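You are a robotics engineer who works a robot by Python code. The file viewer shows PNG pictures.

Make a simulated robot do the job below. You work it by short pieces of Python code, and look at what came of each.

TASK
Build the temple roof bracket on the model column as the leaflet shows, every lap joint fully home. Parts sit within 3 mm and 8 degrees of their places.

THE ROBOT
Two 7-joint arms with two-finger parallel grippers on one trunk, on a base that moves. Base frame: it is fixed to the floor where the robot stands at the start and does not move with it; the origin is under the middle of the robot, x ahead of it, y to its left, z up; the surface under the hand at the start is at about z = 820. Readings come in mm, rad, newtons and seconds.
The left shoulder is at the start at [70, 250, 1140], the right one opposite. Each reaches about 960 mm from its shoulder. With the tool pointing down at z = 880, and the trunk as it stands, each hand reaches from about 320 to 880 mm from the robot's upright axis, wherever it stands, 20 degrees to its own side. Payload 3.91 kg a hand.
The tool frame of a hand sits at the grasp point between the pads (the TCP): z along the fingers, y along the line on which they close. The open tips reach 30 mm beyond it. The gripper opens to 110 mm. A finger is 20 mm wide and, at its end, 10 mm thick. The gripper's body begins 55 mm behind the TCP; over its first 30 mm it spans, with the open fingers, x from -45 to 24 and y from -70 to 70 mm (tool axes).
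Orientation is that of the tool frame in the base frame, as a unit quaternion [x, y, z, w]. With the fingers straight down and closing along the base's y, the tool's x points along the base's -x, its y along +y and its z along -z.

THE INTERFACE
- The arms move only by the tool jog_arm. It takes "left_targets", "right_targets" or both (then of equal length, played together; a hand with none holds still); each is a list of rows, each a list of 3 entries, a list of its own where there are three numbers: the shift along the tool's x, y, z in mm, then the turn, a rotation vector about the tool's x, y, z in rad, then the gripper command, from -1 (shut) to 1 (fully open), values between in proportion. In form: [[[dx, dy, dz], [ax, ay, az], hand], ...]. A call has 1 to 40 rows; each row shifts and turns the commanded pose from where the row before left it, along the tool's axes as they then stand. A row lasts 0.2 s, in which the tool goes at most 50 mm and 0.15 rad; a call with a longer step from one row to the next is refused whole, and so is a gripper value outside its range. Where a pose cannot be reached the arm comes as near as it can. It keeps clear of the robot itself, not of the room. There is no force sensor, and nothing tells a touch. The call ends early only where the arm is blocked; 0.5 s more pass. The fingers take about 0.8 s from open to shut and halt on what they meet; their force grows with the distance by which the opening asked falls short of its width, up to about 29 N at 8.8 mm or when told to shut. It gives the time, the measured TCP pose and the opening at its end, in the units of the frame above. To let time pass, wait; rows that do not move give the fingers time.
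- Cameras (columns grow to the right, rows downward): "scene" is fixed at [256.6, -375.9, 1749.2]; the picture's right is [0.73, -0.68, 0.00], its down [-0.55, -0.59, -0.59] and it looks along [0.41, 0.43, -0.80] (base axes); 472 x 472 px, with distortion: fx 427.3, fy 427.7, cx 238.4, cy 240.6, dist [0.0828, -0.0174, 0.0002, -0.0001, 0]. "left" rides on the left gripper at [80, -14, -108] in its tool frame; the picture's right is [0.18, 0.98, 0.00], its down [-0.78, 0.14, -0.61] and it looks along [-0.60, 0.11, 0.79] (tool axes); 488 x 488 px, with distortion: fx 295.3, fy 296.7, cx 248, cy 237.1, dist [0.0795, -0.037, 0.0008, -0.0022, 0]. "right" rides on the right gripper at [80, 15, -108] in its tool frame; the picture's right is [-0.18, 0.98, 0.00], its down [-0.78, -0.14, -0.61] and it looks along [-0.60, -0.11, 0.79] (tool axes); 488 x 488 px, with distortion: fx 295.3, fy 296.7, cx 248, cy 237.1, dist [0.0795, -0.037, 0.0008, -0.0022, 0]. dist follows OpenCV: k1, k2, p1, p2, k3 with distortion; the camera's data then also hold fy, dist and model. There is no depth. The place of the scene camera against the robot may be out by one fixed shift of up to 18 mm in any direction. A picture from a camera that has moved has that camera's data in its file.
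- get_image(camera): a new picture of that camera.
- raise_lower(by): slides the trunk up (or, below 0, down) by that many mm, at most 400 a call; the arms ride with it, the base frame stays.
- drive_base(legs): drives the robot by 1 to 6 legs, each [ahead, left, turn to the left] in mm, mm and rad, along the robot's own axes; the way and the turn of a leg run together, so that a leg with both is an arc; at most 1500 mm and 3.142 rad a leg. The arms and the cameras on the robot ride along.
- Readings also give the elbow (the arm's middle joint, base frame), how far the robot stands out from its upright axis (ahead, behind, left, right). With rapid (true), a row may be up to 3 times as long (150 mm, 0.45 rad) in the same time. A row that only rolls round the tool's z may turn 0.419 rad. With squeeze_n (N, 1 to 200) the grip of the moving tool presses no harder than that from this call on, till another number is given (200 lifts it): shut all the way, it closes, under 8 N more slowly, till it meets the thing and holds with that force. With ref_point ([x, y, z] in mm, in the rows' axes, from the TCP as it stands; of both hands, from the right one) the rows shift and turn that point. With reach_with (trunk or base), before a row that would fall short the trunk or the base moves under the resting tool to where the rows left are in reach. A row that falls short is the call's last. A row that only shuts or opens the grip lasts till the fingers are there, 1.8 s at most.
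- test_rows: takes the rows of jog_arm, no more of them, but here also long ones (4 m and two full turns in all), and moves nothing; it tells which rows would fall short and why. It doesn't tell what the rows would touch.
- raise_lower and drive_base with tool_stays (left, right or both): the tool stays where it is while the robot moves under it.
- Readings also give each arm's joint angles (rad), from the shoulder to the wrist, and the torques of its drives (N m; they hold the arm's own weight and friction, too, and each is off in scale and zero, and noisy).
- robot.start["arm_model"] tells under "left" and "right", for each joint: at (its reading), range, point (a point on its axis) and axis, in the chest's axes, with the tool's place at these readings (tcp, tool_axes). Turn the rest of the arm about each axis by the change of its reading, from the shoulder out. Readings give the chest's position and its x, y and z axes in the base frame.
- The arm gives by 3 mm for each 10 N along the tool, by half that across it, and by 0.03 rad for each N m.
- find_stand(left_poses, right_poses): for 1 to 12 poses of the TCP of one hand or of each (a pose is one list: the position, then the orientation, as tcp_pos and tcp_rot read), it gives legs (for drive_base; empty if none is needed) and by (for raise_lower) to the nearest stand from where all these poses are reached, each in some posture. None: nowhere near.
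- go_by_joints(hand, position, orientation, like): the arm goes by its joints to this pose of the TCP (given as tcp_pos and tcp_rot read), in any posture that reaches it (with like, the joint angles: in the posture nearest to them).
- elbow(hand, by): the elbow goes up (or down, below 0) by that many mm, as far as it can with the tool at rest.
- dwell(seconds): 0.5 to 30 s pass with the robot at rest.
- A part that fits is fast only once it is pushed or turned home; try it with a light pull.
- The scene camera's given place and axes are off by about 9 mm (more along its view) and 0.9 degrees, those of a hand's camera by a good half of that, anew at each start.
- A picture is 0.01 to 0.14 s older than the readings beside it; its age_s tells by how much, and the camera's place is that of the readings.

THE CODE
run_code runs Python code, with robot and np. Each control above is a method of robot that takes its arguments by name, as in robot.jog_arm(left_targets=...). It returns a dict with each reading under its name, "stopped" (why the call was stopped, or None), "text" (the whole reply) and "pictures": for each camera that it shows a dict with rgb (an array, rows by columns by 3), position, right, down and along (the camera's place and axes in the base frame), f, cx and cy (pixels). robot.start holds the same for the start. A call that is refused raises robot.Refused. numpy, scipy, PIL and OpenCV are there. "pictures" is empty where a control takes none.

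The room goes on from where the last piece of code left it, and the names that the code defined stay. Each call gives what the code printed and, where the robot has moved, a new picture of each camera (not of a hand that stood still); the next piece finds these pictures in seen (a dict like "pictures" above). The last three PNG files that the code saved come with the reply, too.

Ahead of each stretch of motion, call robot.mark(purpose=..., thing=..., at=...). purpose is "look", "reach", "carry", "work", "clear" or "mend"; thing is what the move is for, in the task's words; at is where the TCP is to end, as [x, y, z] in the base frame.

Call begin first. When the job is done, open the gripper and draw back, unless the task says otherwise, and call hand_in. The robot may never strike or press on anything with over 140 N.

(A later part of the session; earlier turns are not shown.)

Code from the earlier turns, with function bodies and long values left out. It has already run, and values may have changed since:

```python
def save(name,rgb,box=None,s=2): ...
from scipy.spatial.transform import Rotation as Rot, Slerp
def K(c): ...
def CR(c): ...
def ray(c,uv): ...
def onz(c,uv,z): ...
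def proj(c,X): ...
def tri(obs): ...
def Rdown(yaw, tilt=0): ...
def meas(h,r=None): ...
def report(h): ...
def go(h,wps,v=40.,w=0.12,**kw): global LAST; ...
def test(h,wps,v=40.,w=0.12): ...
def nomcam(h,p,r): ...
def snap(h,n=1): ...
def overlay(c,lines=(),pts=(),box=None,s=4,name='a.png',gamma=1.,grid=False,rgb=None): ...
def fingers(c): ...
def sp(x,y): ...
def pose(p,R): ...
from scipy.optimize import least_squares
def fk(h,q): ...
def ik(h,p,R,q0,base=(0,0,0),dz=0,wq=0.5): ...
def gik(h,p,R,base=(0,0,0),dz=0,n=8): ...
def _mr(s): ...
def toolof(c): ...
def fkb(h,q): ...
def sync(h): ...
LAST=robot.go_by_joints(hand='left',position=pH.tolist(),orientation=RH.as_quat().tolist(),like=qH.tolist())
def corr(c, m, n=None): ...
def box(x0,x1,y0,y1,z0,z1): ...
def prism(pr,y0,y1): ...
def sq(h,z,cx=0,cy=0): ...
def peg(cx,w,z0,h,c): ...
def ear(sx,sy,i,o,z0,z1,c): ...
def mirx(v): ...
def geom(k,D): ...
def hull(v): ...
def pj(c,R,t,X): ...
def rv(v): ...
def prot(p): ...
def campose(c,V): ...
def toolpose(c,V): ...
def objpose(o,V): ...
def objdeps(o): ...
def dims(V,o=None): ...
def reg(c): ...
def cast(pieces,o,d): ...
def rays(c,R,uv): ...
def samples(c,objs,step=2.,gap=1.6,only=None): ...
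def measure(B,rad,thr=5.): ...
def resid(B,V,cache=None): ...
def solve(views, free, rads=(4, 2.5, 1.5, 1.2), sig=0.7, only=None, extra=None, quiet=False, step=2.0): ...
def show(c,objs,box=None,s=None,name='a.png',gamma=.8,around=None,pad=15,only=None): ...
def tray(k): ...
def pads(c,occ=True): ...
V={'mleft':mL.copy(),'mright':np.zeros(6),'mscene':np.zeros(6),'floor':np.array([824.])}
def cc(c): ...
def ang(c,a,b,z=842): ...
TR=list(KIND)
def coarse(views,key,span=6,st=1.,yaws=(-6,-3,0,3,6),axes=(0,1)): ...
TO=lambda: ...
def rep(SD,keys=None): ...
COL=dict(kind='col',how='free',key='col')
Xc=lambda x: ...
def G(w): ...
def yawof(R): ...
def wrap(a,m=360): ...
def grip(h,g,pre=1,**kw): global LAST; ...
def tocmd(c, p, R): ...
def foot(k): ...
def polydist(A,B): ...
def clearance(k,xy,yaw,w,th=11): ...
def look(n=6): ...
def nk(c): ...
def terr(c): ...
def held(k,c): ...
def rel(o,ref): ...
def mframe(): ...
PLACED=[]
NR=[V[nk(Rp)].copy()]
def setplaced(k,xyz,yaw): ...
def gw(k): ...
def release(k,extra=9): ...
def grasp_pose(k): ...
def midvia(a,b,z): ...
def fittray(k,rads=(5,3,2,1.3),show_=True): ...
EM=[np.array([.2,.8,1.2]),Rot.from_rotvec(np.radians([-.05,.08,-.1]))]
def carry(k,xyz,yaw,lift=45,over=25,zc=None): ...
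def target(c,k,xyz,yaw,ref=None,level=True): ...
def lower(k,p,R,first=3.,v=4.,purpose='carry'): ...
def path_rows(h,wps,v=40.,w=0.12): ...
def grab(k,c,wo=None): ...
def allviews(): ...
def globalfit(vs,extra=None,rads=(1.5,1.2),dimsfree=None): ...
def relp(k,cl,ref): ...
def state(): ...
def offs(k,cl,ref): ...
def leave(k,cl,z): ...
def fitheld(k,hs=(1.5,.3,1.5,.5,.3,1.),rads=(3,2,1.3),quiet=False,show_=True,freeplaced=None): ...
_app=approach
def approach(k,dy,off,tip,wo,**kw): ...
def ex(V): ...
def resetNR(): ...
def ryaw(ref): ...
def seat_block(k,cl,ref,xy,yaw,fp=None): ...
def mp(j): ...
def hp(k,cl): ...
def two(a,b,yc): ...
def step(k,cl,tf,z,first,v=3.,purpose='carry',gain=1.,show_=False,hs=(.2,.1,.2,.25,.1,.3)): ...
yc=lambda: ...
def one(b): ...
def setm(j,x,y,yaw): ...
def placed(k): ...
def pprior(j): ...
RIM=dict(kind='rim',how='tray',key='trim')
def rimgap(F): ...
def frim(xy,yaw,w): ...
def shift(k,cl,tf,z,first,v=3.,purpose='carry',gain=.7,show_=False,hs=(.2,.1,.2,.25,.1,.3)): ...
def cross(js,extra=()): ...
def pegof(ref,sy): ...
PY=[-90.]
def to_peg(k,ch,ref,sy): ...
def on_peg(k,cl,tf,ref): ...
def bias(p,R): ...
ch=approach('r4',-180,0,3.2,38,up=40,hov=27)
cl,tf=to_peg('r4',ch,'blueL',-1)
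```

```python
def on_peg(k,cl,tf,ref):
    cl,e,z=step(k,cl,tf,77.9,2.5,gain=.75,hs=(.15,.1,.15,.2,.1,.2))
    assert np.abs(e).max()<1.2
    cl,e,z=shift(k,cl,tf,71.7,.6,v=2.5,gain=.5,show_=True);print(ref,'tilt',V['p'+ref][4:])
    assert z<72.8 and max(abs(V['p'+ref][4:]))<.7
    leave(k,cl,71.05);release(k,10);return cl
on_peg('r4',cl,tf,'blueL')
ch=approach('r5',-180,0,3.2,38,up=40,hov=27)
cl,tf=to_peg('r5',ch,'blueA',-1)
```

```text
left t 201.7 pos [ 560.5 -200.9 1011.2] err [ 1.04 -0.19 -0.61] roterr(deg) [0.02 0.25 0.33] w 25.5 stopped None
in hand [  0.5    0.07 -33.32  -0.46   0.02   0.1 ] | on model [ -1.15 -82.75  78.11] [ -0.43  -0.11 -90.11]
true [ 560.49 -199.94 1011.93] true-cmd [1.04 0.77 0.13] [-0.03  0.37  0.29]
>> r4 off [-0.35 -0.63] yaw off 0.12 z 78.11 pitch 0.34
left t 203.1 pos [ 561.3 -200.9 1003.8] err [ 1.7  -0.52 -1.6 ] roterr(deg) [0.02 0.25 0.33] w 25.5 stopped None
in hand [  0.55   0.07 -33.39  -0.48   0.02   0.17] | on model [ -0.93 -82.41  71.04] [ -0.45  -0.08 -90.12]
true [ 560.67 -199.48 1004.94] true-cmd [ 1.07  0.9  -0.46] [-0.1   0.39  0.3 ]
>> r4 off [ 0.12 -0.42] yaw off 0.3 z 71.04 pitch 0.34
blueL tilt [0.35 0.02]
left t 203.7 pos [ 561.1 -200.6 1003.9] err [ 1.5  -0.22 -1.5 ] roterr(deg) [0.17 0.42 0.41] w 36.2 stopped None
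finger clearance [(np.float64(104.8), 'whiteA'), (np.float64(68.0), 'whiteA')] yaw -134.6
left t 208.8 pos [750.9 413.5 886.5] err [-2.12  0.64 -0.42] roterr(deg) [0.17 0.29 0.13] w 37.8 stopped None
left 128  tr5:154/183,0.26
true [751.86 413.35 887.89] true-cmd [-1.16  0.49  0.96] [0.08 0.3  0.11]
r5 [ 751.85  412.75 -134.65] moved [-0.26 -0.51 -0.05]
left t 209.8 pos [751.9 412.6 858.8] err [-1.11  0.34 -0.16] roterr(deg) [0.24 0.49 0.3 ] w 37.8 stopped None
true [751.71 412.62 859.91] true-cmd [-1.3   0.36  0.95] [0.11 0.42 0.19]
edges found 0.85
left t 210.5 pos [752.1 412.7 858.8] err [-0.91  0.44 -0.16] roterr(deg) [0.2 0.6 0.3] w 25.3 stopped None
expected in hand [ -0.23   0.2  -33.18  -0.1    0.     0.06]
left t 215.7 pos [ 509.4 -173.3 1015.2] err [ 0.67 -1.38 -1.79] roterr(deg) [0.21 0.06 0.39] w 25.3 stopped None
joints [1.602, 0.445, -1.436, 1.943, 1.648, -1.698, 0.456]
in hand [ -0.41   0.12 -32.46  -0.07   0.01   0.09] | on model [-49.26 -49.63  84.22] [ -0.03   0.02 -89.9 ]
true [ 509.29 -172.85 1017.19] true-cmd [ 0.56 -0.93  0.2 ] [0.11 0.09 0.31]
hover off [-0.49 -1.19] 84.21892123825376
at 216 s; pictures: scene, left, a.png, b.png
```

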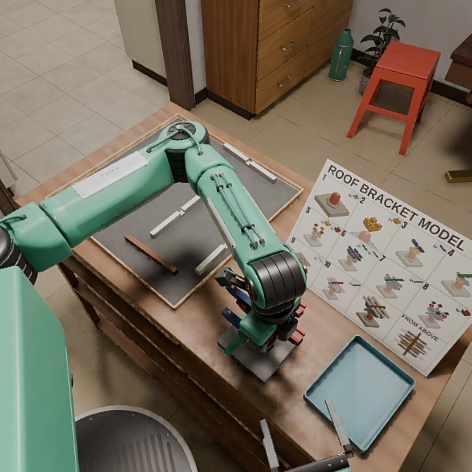

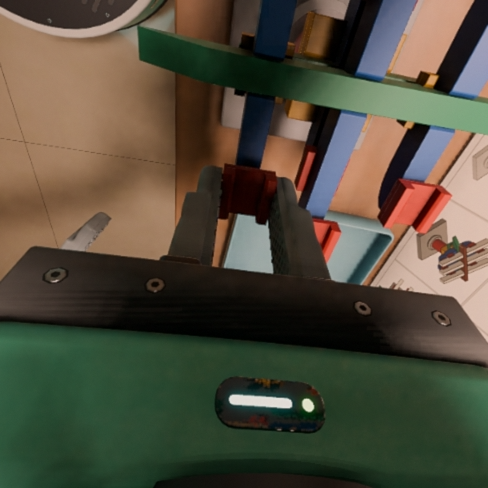

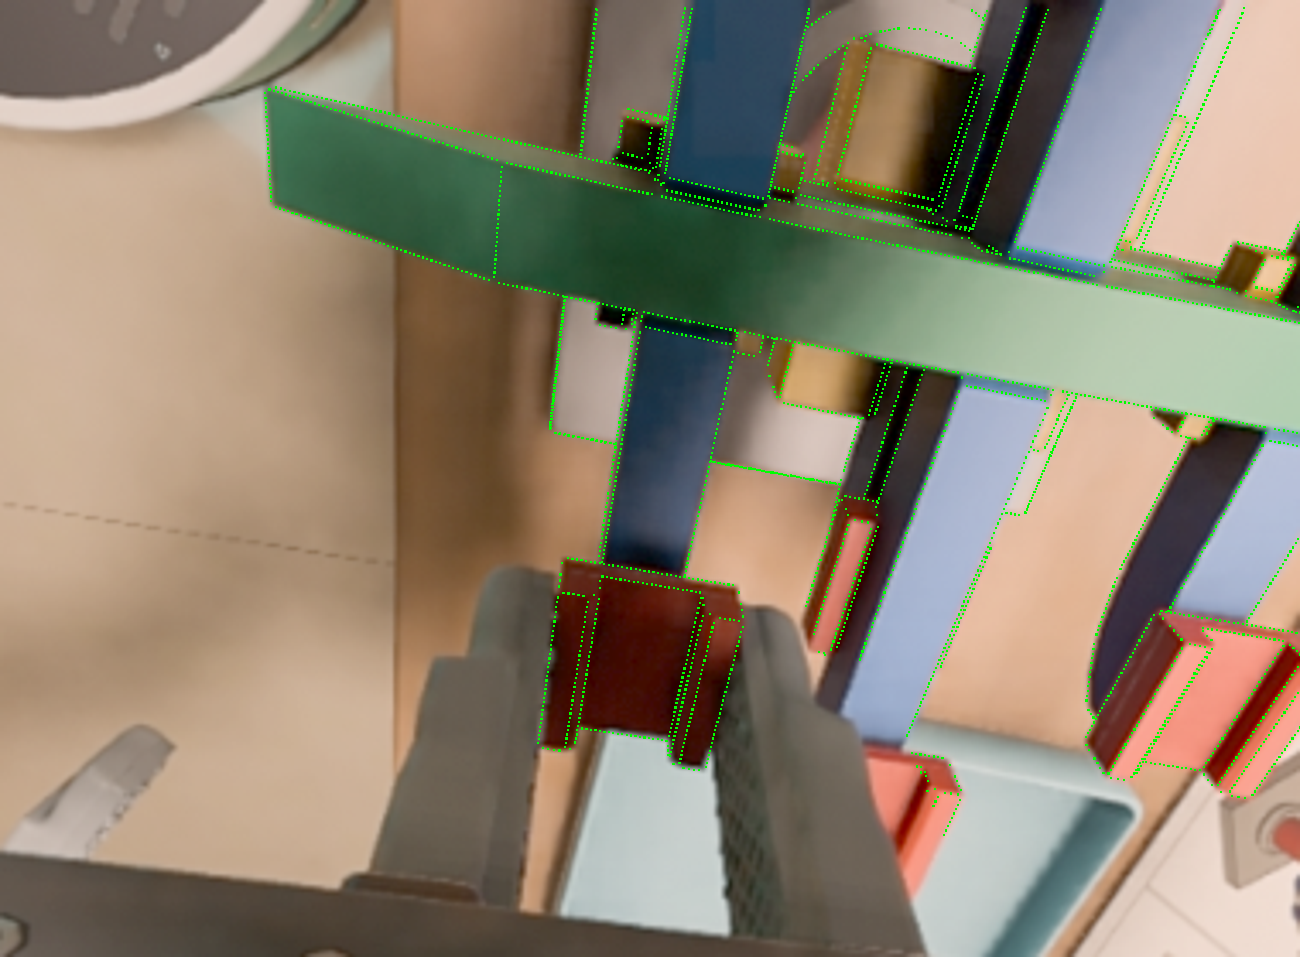

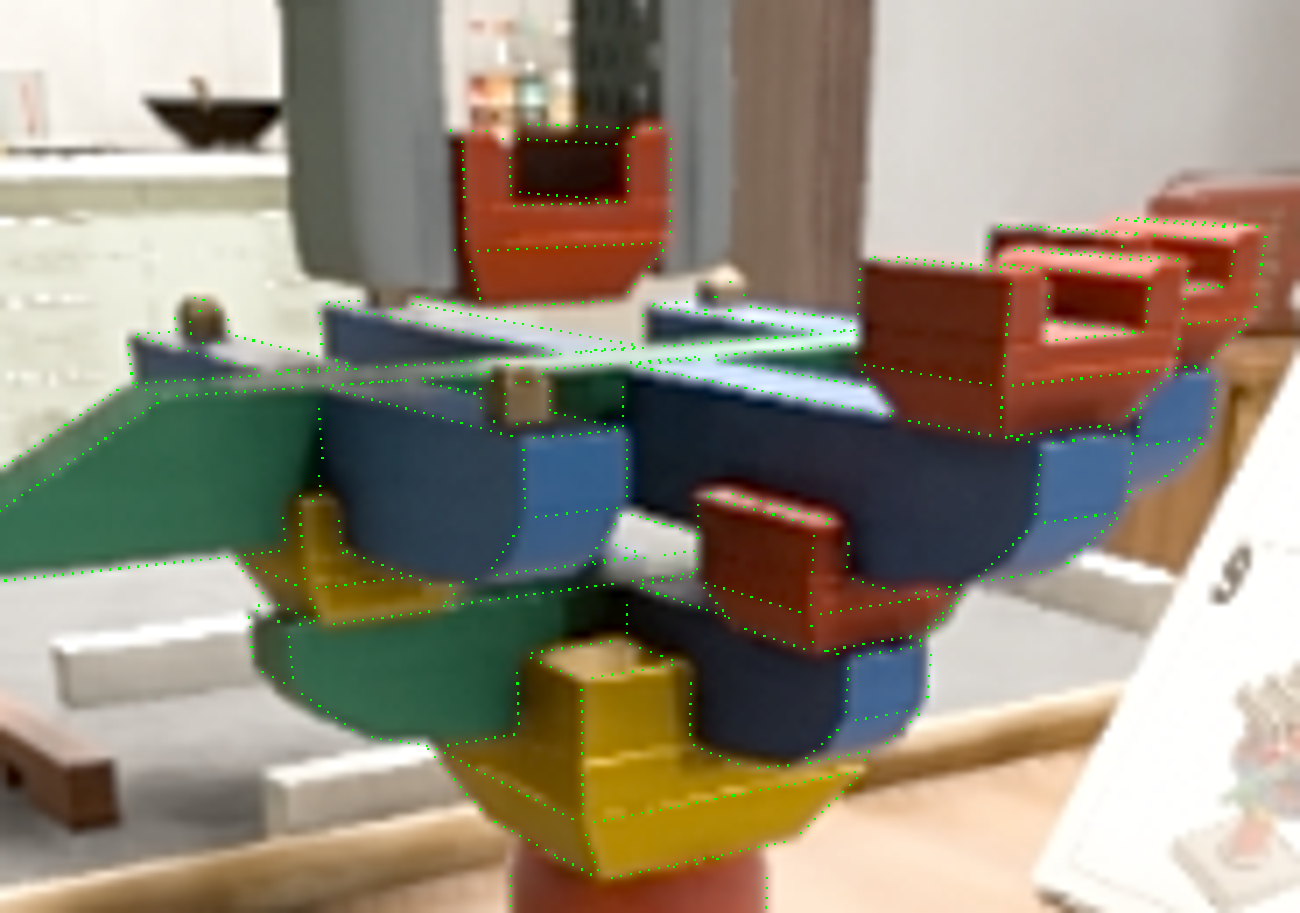

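```python
on_peg('r5',cl,tf,'blueA')
ch=approach('r3',-180,0,3.2,38,up=40,hov=27)
cl,tf=to_peg('r3',ch,'blueC',1);state()
```

```text
left t 217.0 pos [ 509.8 -172.2 1009.4] err [ 0.82 -1.2  -1.27] roterr(deg) [0.36 0.26 0.1 ] w 25.3 stopped None
in hand [ -0.41   0.12 -32.43  -0.04   0.01   0.1 ] | on model [-49.05 -47.78  77.58] [ -0.02   0.04 -90.35]
true [ 509.31 -170.99 1010.52] true-cmd [ 0.33  0.01 -0.16] [0.11 0.13 0.05]
>> r5 off [-0.31  0.63] yaw off -0.24 z 77.58 pitch -0.01
left t 218.0 pos [ 508.7 -171.8 1004.6] err [-0.47 -0.5  -0.19] roterr(deg) [0.36 0.26 0.1 ] w 25.3 stopped None
in hand [ -0.39   0.11 -32.44  -0.04   0.01   0.18] | on model [-49.14 -48.22  71.84] [  0.06   0.25 -90.26]
true [ 509.33 -171.48 1004.79] true-cmd [ 0.16 -0.17 -0.  ] [0.2  0.23 0.13]
>> r5 off [-0.19  0.12] yaw off 0.05 z 71.84 pitch -0.19
blueA tilt [-0.09 -0.01]
left t 218.6 pos [ 510.5 -171.9 1003.9] err [ 1.33 -0.6  -0.89] roterr(deg) [0.44 0.35 0.1 ] w 36.3 stopped None
finger clearance [(np.float64(110.2), 'r2'), (np.float64(157.5), 'r2')] yaw -73.8
left t 224.2 pos [589.4 564.7 885.4] err [-1.1   0.3  -1.52] roterr(deg) [-0.09  0.17  0.44] w 38.4 stopped None
left 136  tr2:18/18,0.25 tr3:143/184,0.29
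true [589.16 564.97 886.37] true-cmd [-1.34  0.56 -0.56] [-0.12  0.28  0.26]
r3 [589.91 564.01 -73.95] moved [ 0.31 -0.79 -0.18]
left t 225.3 pos [588.5 563.6 859.8] err [-2.75  0.15 -0.68] roterr(deg) [-0.03  0.21  0.22] w 38.4 stopped None
true [589.47 563.37 860.81] true-cmd [-1.78 -0.08  0.33] [0.08 0.25 0.25]
edges found 0.81
left t 225.9 pos [588.2 564.1 859.7] err [-3.05  0.65 -0.78] roterr(deg) [0.04 0.31 0.22] w 25.2 stopped None
expected in hand [ -0.39   0.2  -34.09  -0.1    0.    -0.19]
left t 230.9 pos [ 595.9  -66.3 1017.3] err [ 0.81  0.41 -0.59] roterr(deg) [0.2  0.12 0.4 ] w 25.2 stopped None
joints [1.555, 0.744, -1.365, 1.963, 1.632, -1.758, 0.176]
in hand [ -0.5    0.13 -34.15   0.44  -0.01  -0.19] | on model [47.78 48.47 83.6 ] [ -0.04  -0.09 -89.39]
true [ 596.1   -65.84 1018.26] true-cmd [1.01 0.86 0.37] [0.07 0.   0.34]
hover off [0.19 0.58] 83.59885106249601
   big [0. 0. 0.] -0.47 [0.01 0.03]
   blueB [-0.18 -0.52 21.02] -90.25 [-0.01 -0.  ]
   green [-0.28 -0.17 21.09] -0.21 [-0.02  0.03]
   y2 [47.68 -0.3  41.02] 0.12 [ 0. -0.]
   y1 [-48.68   0.1   40.99] -0.21 [ 0. -0.]
   r7 [ -0.47 -48.85  40.99] -89.93 [-0.   -0.01]
   r6 [ 0.11 47.56 40.98] -90.39 [ 0. -0.]
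   blueL [-0.26  0.14 50.96] -90.48 [ 0.03 -0.09]
   blueC [47.82  0.02 50.99] -90.0 [0.07 0.02]
   blueA [-48.46   0.13  51.05] -90.28 [0.   0.09]
   beak [-0.23 -0.13 51.01] 0.01 [-0.01  0.02]
   r8 [ 47.82 -48.14  71.03] -90.08 [-0.   -0.02]
   r4 [ -0.74 -82.    71.15] -90.08 [-0.04 -0.07]
   r5 [-48.75 -48.05  71.07] -90.37 [ 0.01 -0.01]
at 231 s; pictures: scene, left, a.png, b.png
```

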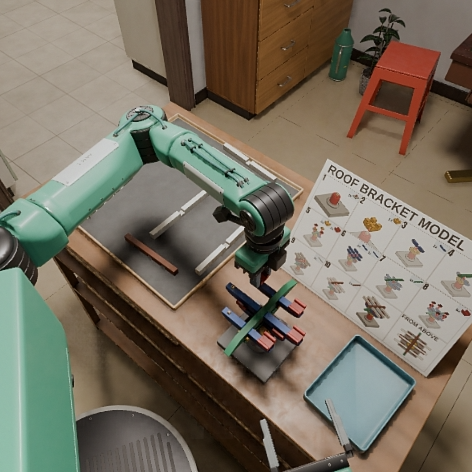

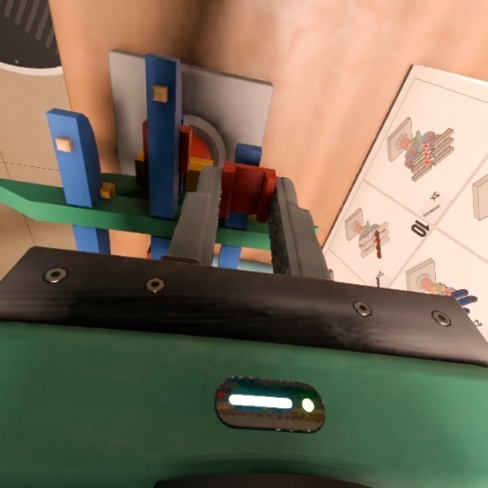

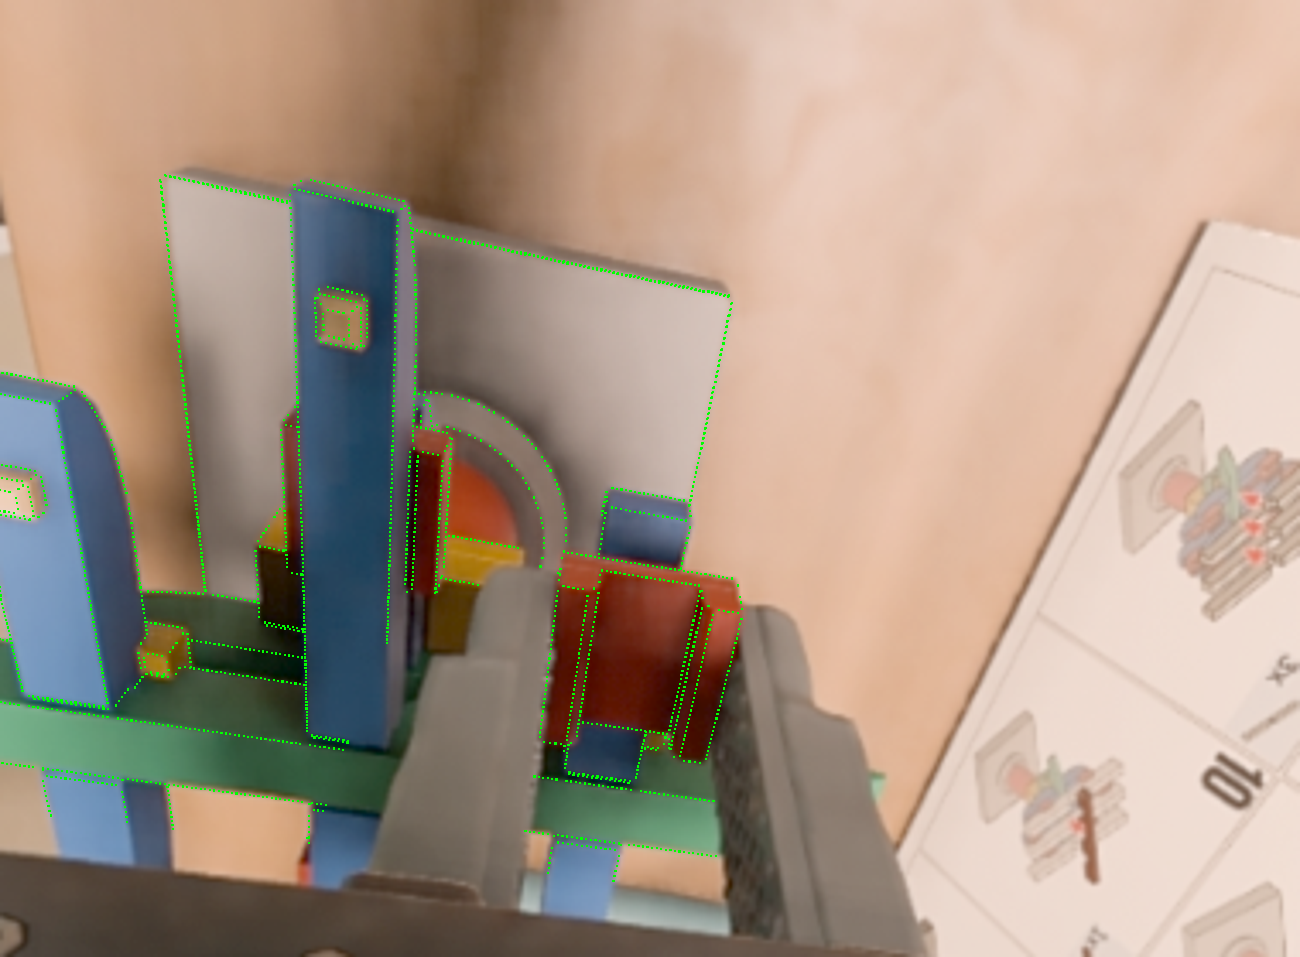

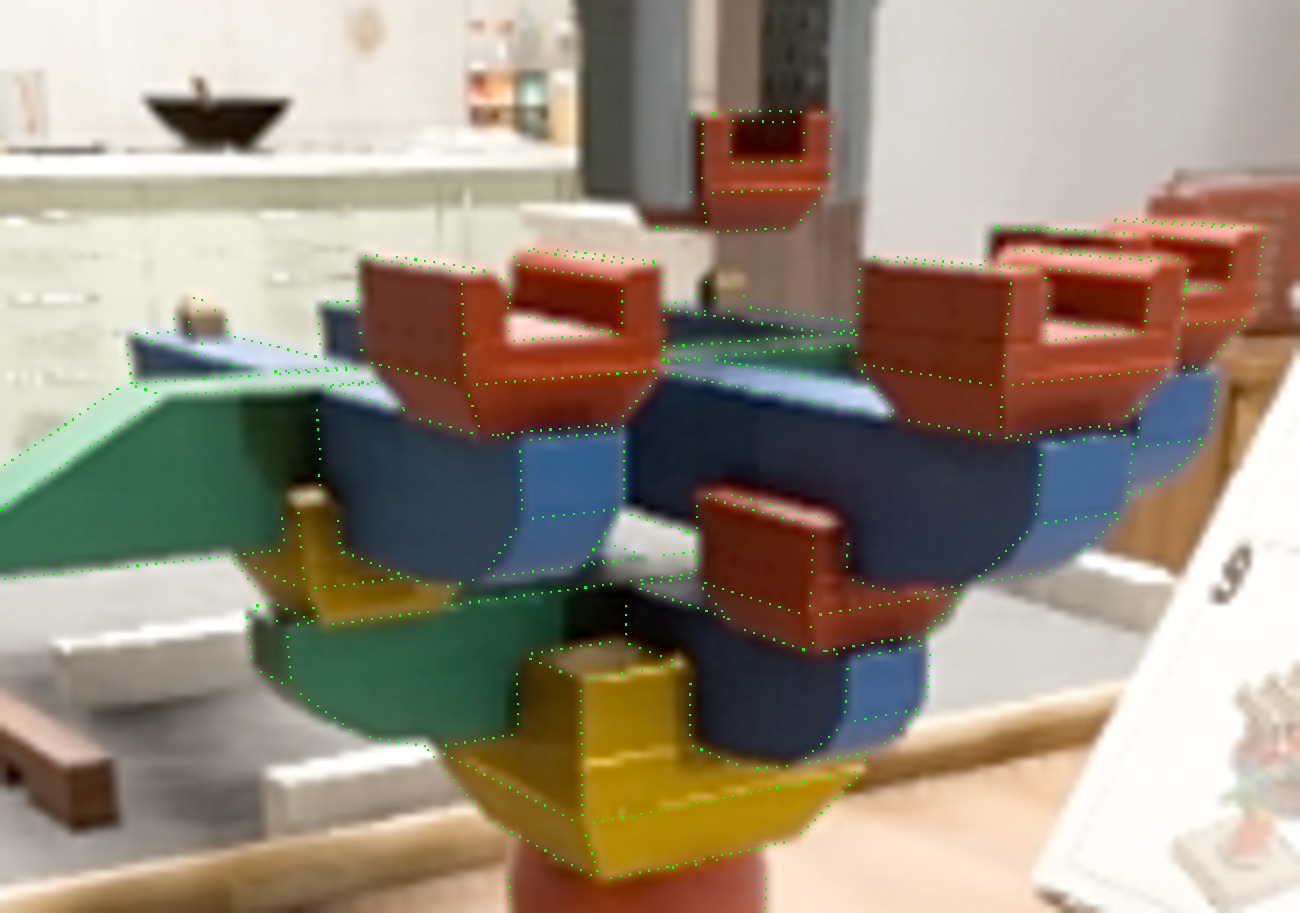

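```python
on_peg('r3',cl,tf,'blueC')
RIM['wt']=.15;TO=lambda:[tray(k) for k in TR]+[RIM]
ch=approach('r2',-180,0,3.2,35,up=40,hov=27)
print('rim gap',frim(V['tr2'][:2],V['tr2'][3],35),LAST['left_joint angles'])
```

```text
left t 231.9 pos [ 594.1  -66.4 1010.9] err [-0.92  0.8  -1.29] roterr(deg) [0.13 0.08 0.37] w 25.2 stopped None
in hand [ -0.49   0.11 -34.15   0.45  -0.    -0.18] | on model [46.45 48.61 77.29] [ -0.06  -0.02 -89.82]
true [ 594.82  -65.83 1011.94] true-cmd [-0.2   1.37 -0.25] [0.01 0.02 0.35]
>> r3 off [-1.1   0.74] yaw off 0.16 z 77.29 pitch 0.05
left t 232.9 pos [ 596.5  -66.7 1005.3] err [ 0.9   0.82 -1.31] roterr(deg) [0.21 0.   0.37] w 25.2 stopped None
in hand [ -0.5    0.12 -34.14   0.48  -0.    -0.18] | on model [47.76 47.73 71.61] [ -0.04   0.06 -89.82]
true [ 596.23  -66.63 1006.25] true-cmd [ 0.63  0.89 -0.36] [0.08 0.06 0.32]
>> r3 off [0.3  0.06] yaw off 0.18 z 71.61 pitch -0.02
blueC tilt [ 0.13 -0.01]
left t 233.5 pos [ 596.5  -66.8 1005.5] err [ 0.9   0.72 -1.11] roterr(deg) [0.29 0.09 0.37] w 36.4 stopped None
finger clearance [(np.float64(45.4), 'r1'), (np.float64(72.8), 'r1')] yaw -107.7
left t 238.1 pos [456.1 474.8 886.9] err [-1.72  0.55 -0.02] roterr(deg) [0.07 0.01 0.39] w 34.9 stopped None
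left 144  tr1:172/172,0.33 tr2:147/183,0.29 trim:195/219,0.40
true [456.85 474.77 888.38] true-cmd [-0.96  0.52  1.45] [ 0.11 -0.02  0.37]
r2 [ 457.21  474.36 -107.58] moved [ 0.29 -0.28  0.07]
rim gap [np.float64(5.5), np.float64(46.8)] [1.48, 2.307, -1.745, 2.224, 1.47, -1.339, -1.532]
at 238 s; pictures: scene, left, b.png, a.png
```

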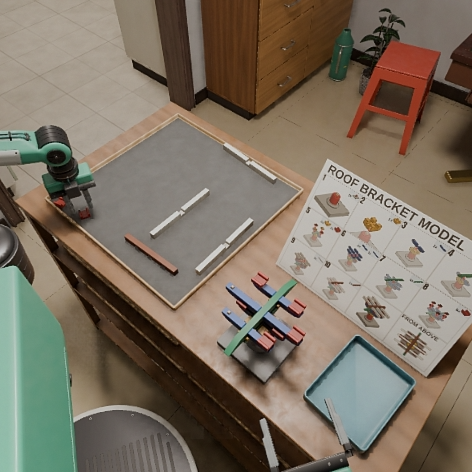

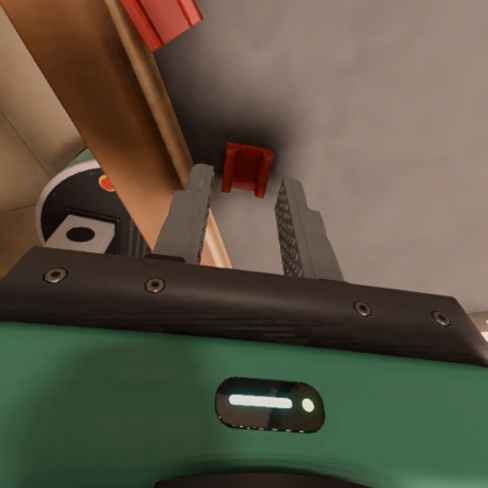

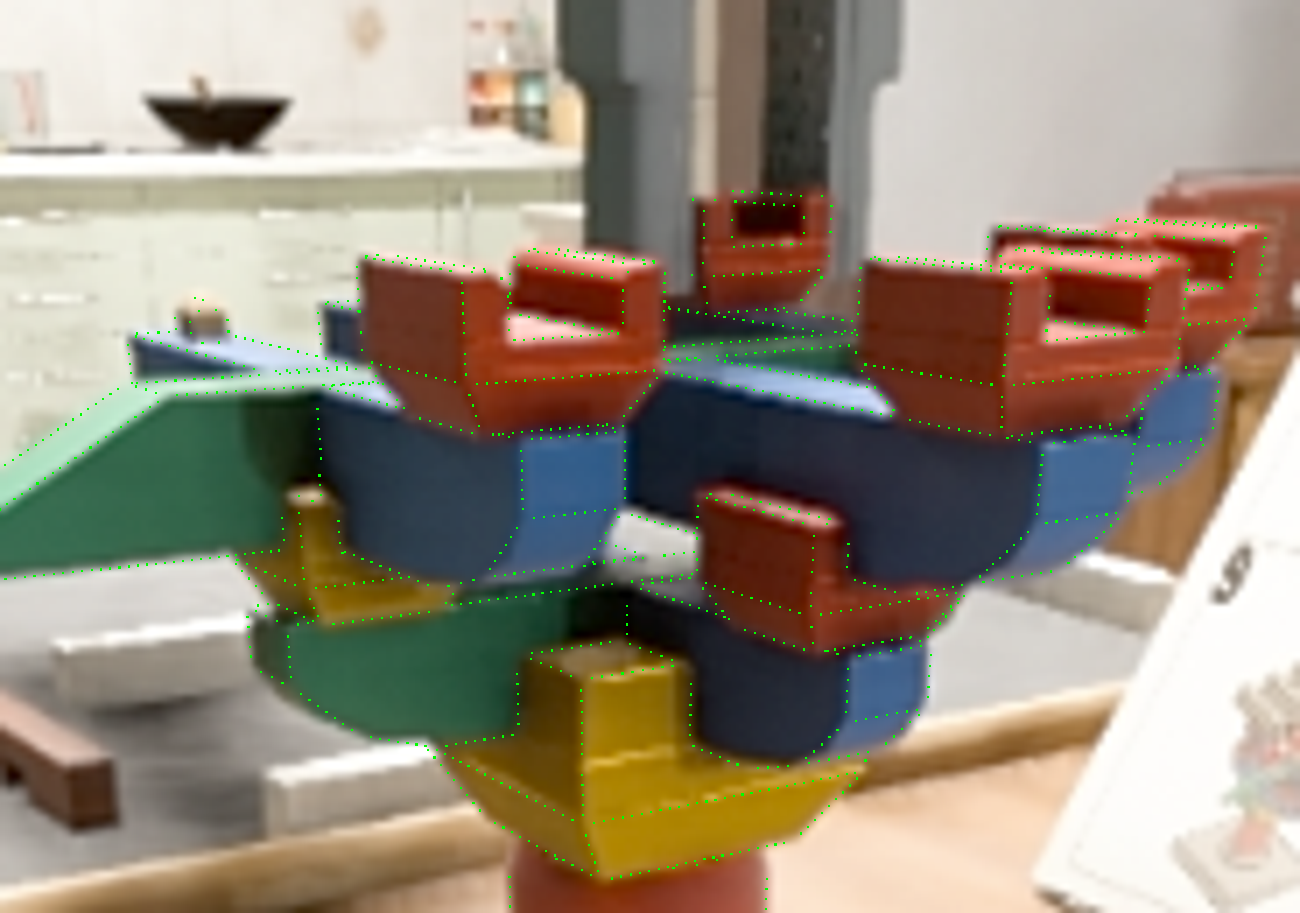

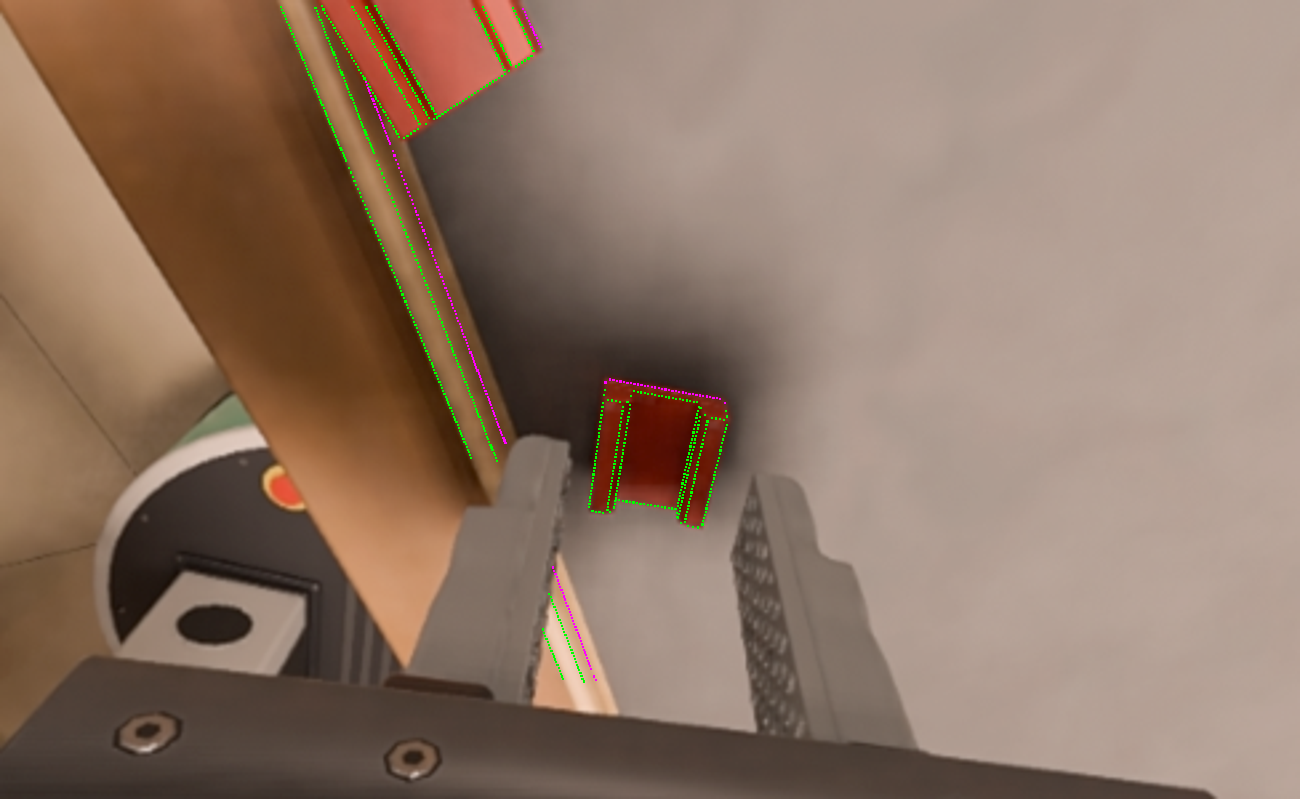

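```python
cl,tf=to_peg('r2',ch,'blueA',1)
```

```text
left t 239.4 pos [456.6 474.3 857.3] err [-1.58  0.46 -1.17] roterr(deg) [0.36 0.03 0.38] w 34.9 stopped None
true [456.75 474.11 860.14] true-cmd [-1.43  0.27  1.67] [0.28 0.12 0.46]
edges found 0.76
left t 240.3 pos [456.6 474.5 857.4] err [-1.58  0.66 -1.07] roterr(deg) [0.36 0.03 0.38] w 25.5 stopped None
expected in hand [ -0.31   0.2  -33.41  -0.1    0.    -0.12]
left t 245.2 pos [ 501.1  -76.  1015.2] err [ 1.63  0.2  -2.02] roterr(deg) [ 0.27  0.13 -0.02] w 25.5 stopped None
joints [1.587, 0.686, -1.403, 2.18, 1.681, -1.71, 0.443]
in hand [ -0.51   0.21 -32.85  -0.26  -0.02  -0.14] | on model [-47.84  48.91  83.61] [ -0.06   0.16 -90.66]
true [ 500.92  -74.93 1016.97] true-cmd [ 1.45  1.27 -0.26] [ 0.22  0.17 -0.01]
hover off [0.59 1.01] 83.60678833317809
at 245 s; pictures: scene, left, a.png, b.png
```

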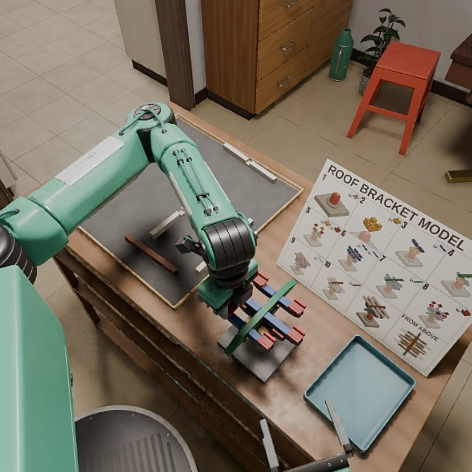

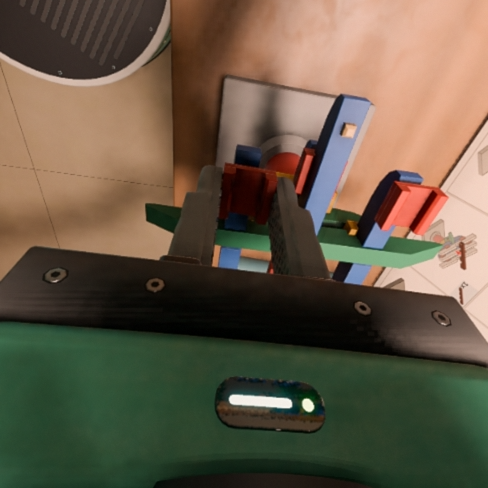

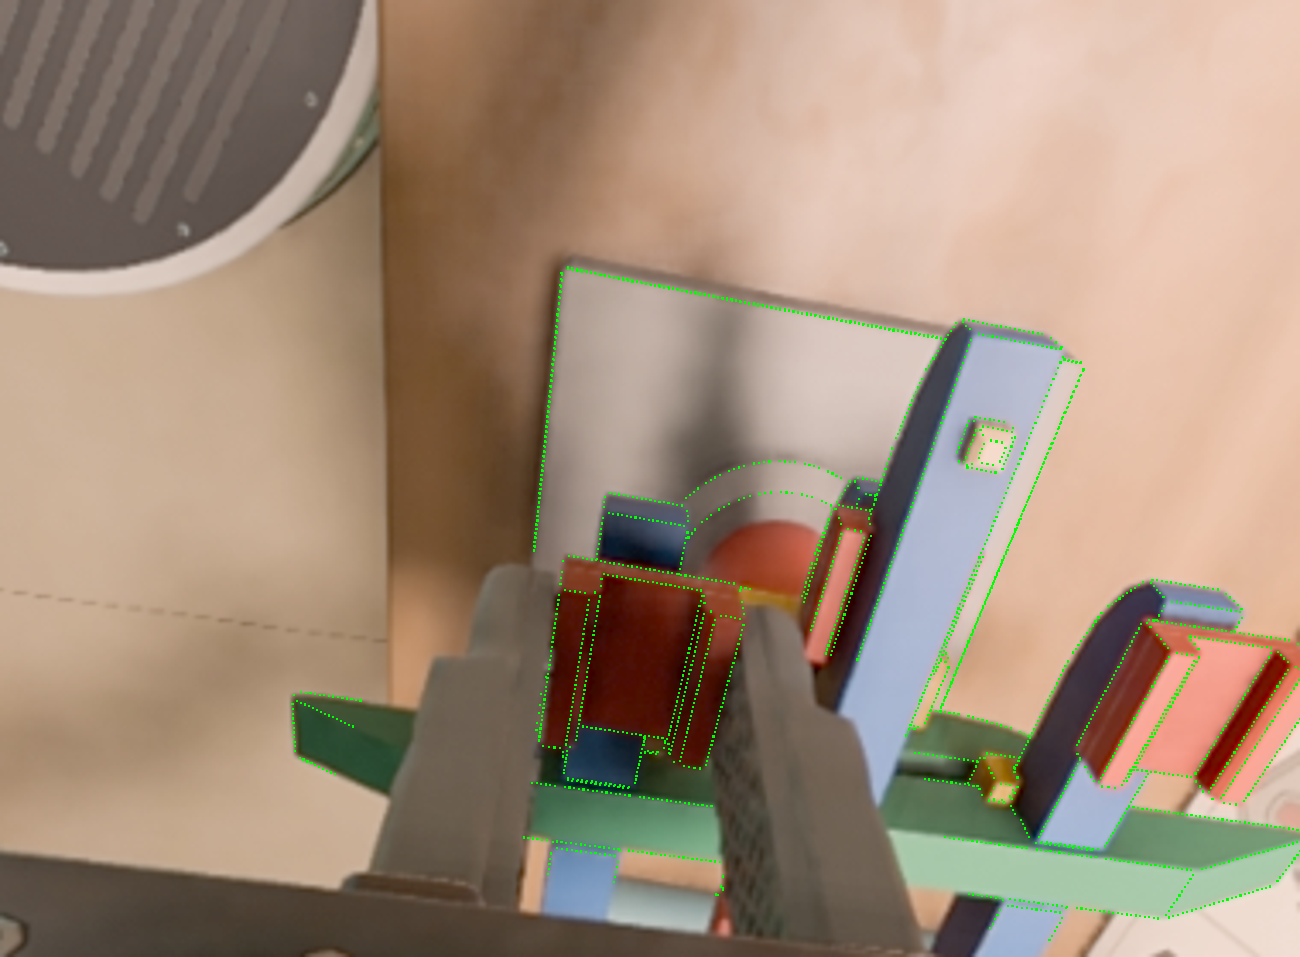

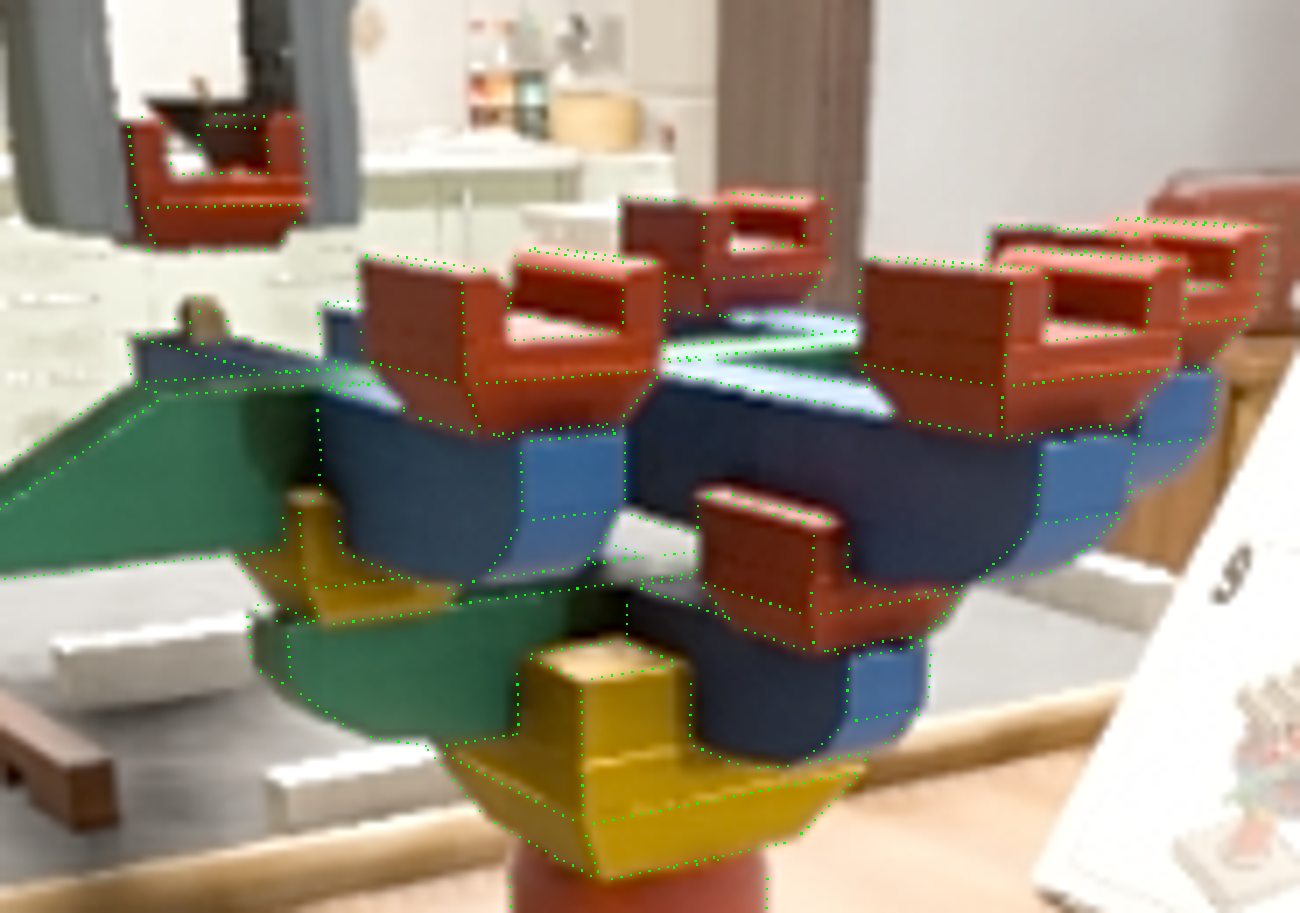

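```python
on_peg('r2',cl,tf,'blueA')
ch=_app('r1',-90,3.5,4,34,up=40,hov=26)
pg,Rg,yaw=grasp_pose('r1');print('rim gap',frim(pg[:2],yaw,34),LAST['left_joint angles'])
```

```text
left t 246.3 pos [ 499.9  -76.8 1010.7] err [ 0.87  0.16 -0.82] roterr(deg) [0.23 0.34 0.3 ] w 25.5 stopped None
in hand [ -0.51   0.22 -32.86  -0.27  -0.03  -0.11] | on model [-48.69  47.87  77.85] [ -0.08   0.18 -90.26]
true [ 500.19  -76.03 1011.21] true-cmd [ 1.16  0.93 -0.3 ] [0.23 0.32 0.16]
>> r2 off [-0.29 -0.08] yaw off 0.06 z 77.85 pitch -0.06
left t 247.7 pos [ 500.2  -78.1 1002.5] err [ 1.02 -1.19 -2.87] roterr(deg) [0.39 0.34 0.3 ] w 25.5 stopped None
in hand [ -0.52   0.2  -32.84  -0.28  -0.02  -0.09] | on model [-48.65  47.45  71.67] [  0.08   0.4  -90.29]
true [ 500.33  -76.58 1005.01] true-cmd [ 1.15  0.33 -0.36] [0.45 0.38 0.13]
>> r2 off [-0.04 -0.82] yaw off -0.12 z 71.67 pitch -0.3
blueA tilt [-0.06 -0.02]
left t 248.5 pos [ 500.3  -78.3 1002.8] err [ 1.12 -1.39 -2.57] roterr(deg) [0.48 0.27 0.3 ] w 36.5 stopped None
finger clearance [(np.float64(204.9), 'brown'), (np.float64(249.9), 'brown')] yaw 18.7
left t 253.6 pos [433.9 555.  887.3] err [-1.67 -0.21  0.58] roterr(deg) [0.32 0.27 0.36] w 34.5 stopped None
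left 152  tr1:177/189,0.23 trim:377/414,0.81
true [433.12 555.61 887.49] true-cmd [-2.45  0.4   0.76] [0.14 0.25 0.44]
r1 [431.15 554.96 109.23] moved [-0.2   0.46  0.55]
rim gap [np.float64(14.3), np.float64(4.0)] [1.566, 2.412, -1.765, 2.063, 1.477, -1.396, 0.41]
at 254 s; pictures: scene, left, b.png, a.png
```

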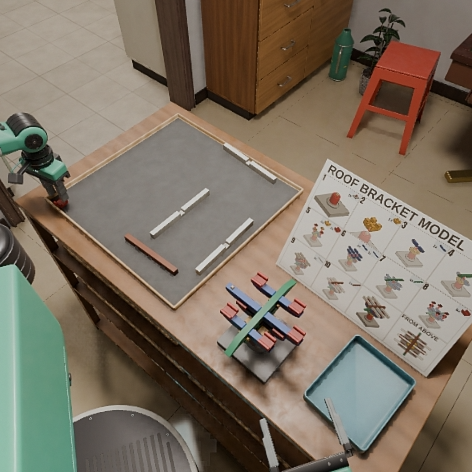

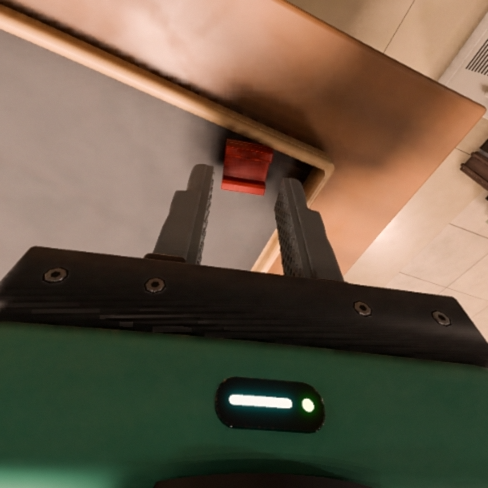

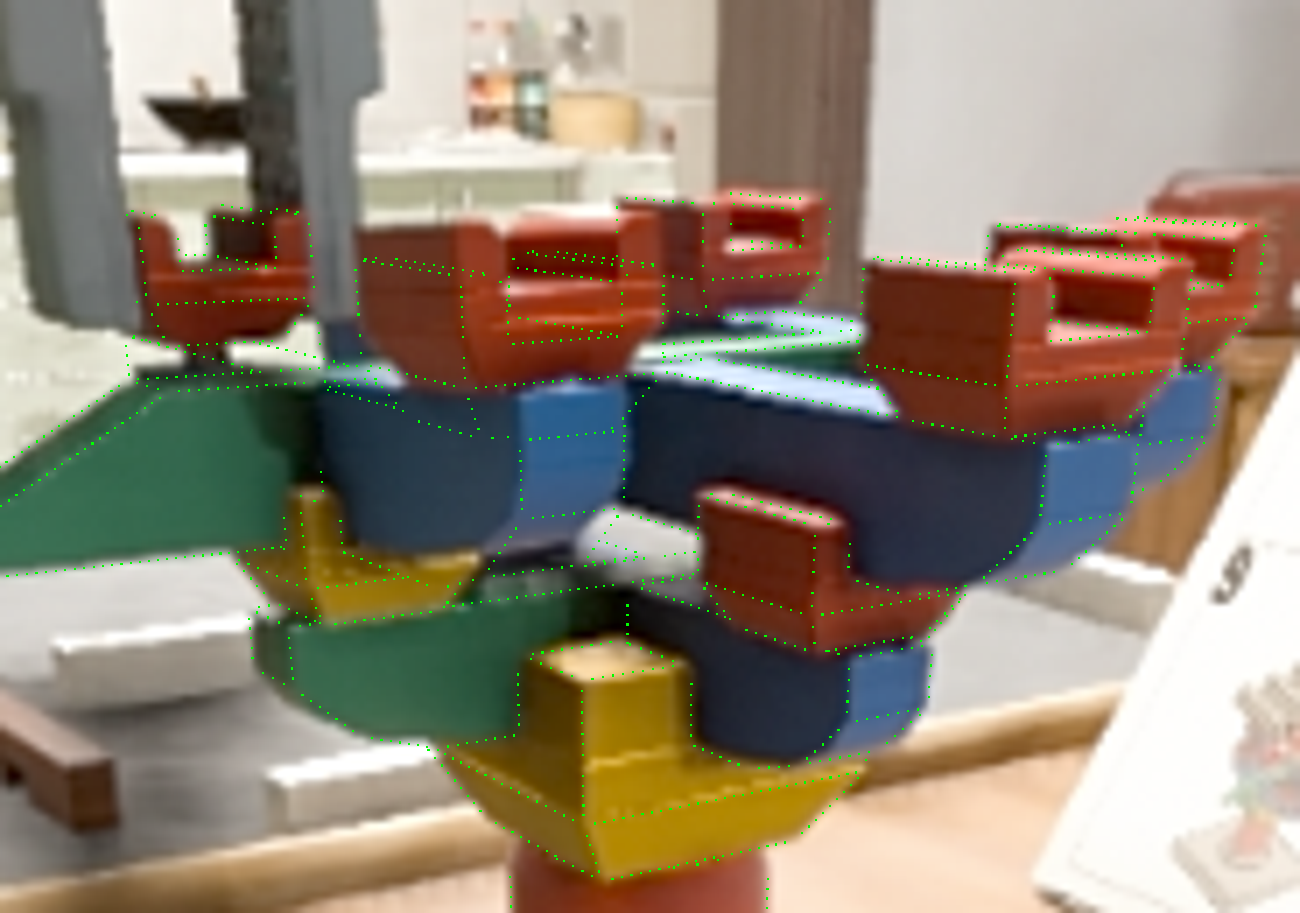

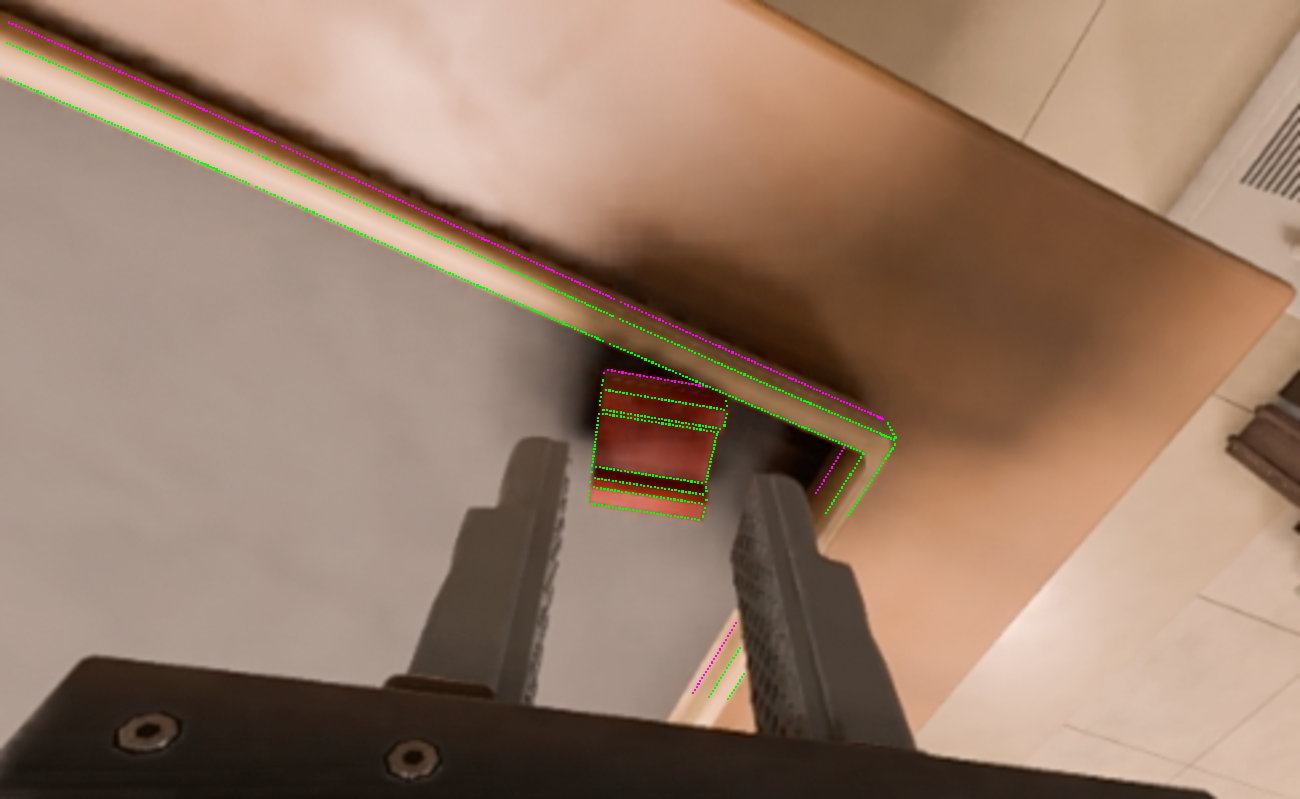

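```python
cr=reg(snap('right',8));V[nk(cr)]=NR[0].copy()
Rq,tq=NR[1];s=least_squares(lambda n:(lambda a:np.r_[a[1]-tq,1000*Rot.from_matrix(a[0]@Rq.T).as_rotvec()])(campose(cr,{**V,nk(cr):n})),NR[0]);V[nk(cr)]=s.x
st=[COL]+[placed(j) for j in PLACED]
show(cr,st,name='b.png',box=(160,60,345,190),gamma=.7)
from PIL import Image
im=Image.fromarray(cr['rgb']).crop((160,60,345,190)).resize((185*6,130*6),Image.BICUBIC)
im=Image.fromarray((255*(np.asarray(im)/255.)**.7).astype(np.uint8));im.save('a.png')
cs=snap('scene',6)
Image.fromarray(cs['rgb']).resize((944,944),Image.BICUBIC).save('c.png')
for j in PLACED: print(j,np.round(V['p'+j],2))
print(pprior('blueA'))
```

```text
big [ 553.23 -118.46  900.5     5.25    0.01    0.  ]
blueB [ 553.13 -119.04  921.57  -84.54   -0.      0.  ]
green [ 553.11 -118.6   921.51    5.56   -0.03    0.03]
y2 [ 600.64 -113.91  941.5     5.79   -0.01   -0.01]
y1 [ 505.   -123.28  941.59    5.54   -0.01    0.02]
r7 [ 557.65 -167.19  941.52  -84.2     0.     -0.  ]
r6 [548.56 -71.24 941.59 -84.68   0.03   0.02]
blueL [ 552.88 -118.77  951.51  -84.66    0.09   -0.08]
blueC [ 600.8  -113.74  951.57  -84.11   -0.05   -0.08]
blueA [ 504.93 -122.88  951.53  -84.49   -0.06   -0.02]
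beak [ 553.1  -118.51  951.89    6.1    -0.27    0.11]
r8 [ 605.58 -161.62  971.64  -84.41   -0.     -0.03]
r4 [ 560.86 -200.31  971.61  -84.33   -0.01   -0.03]
r5 [ 509.33 -171.11  971.32  -84.67    0.05   -0.02]
r3 [595.98 -66.06 971.53 -83.75  -0.02  -0.07]
r2 [500.35 -75.83 971.56 -84.61   0.     0.  ]
(array([ 505.  , -123.16,  951.56,  -84.54,    0.  ,    0.  ]), [0.3, 0.3, 0.2, 0.4, 0.2, 0.2])
at 254 s; pictures: b.png, a.png, c.png
```

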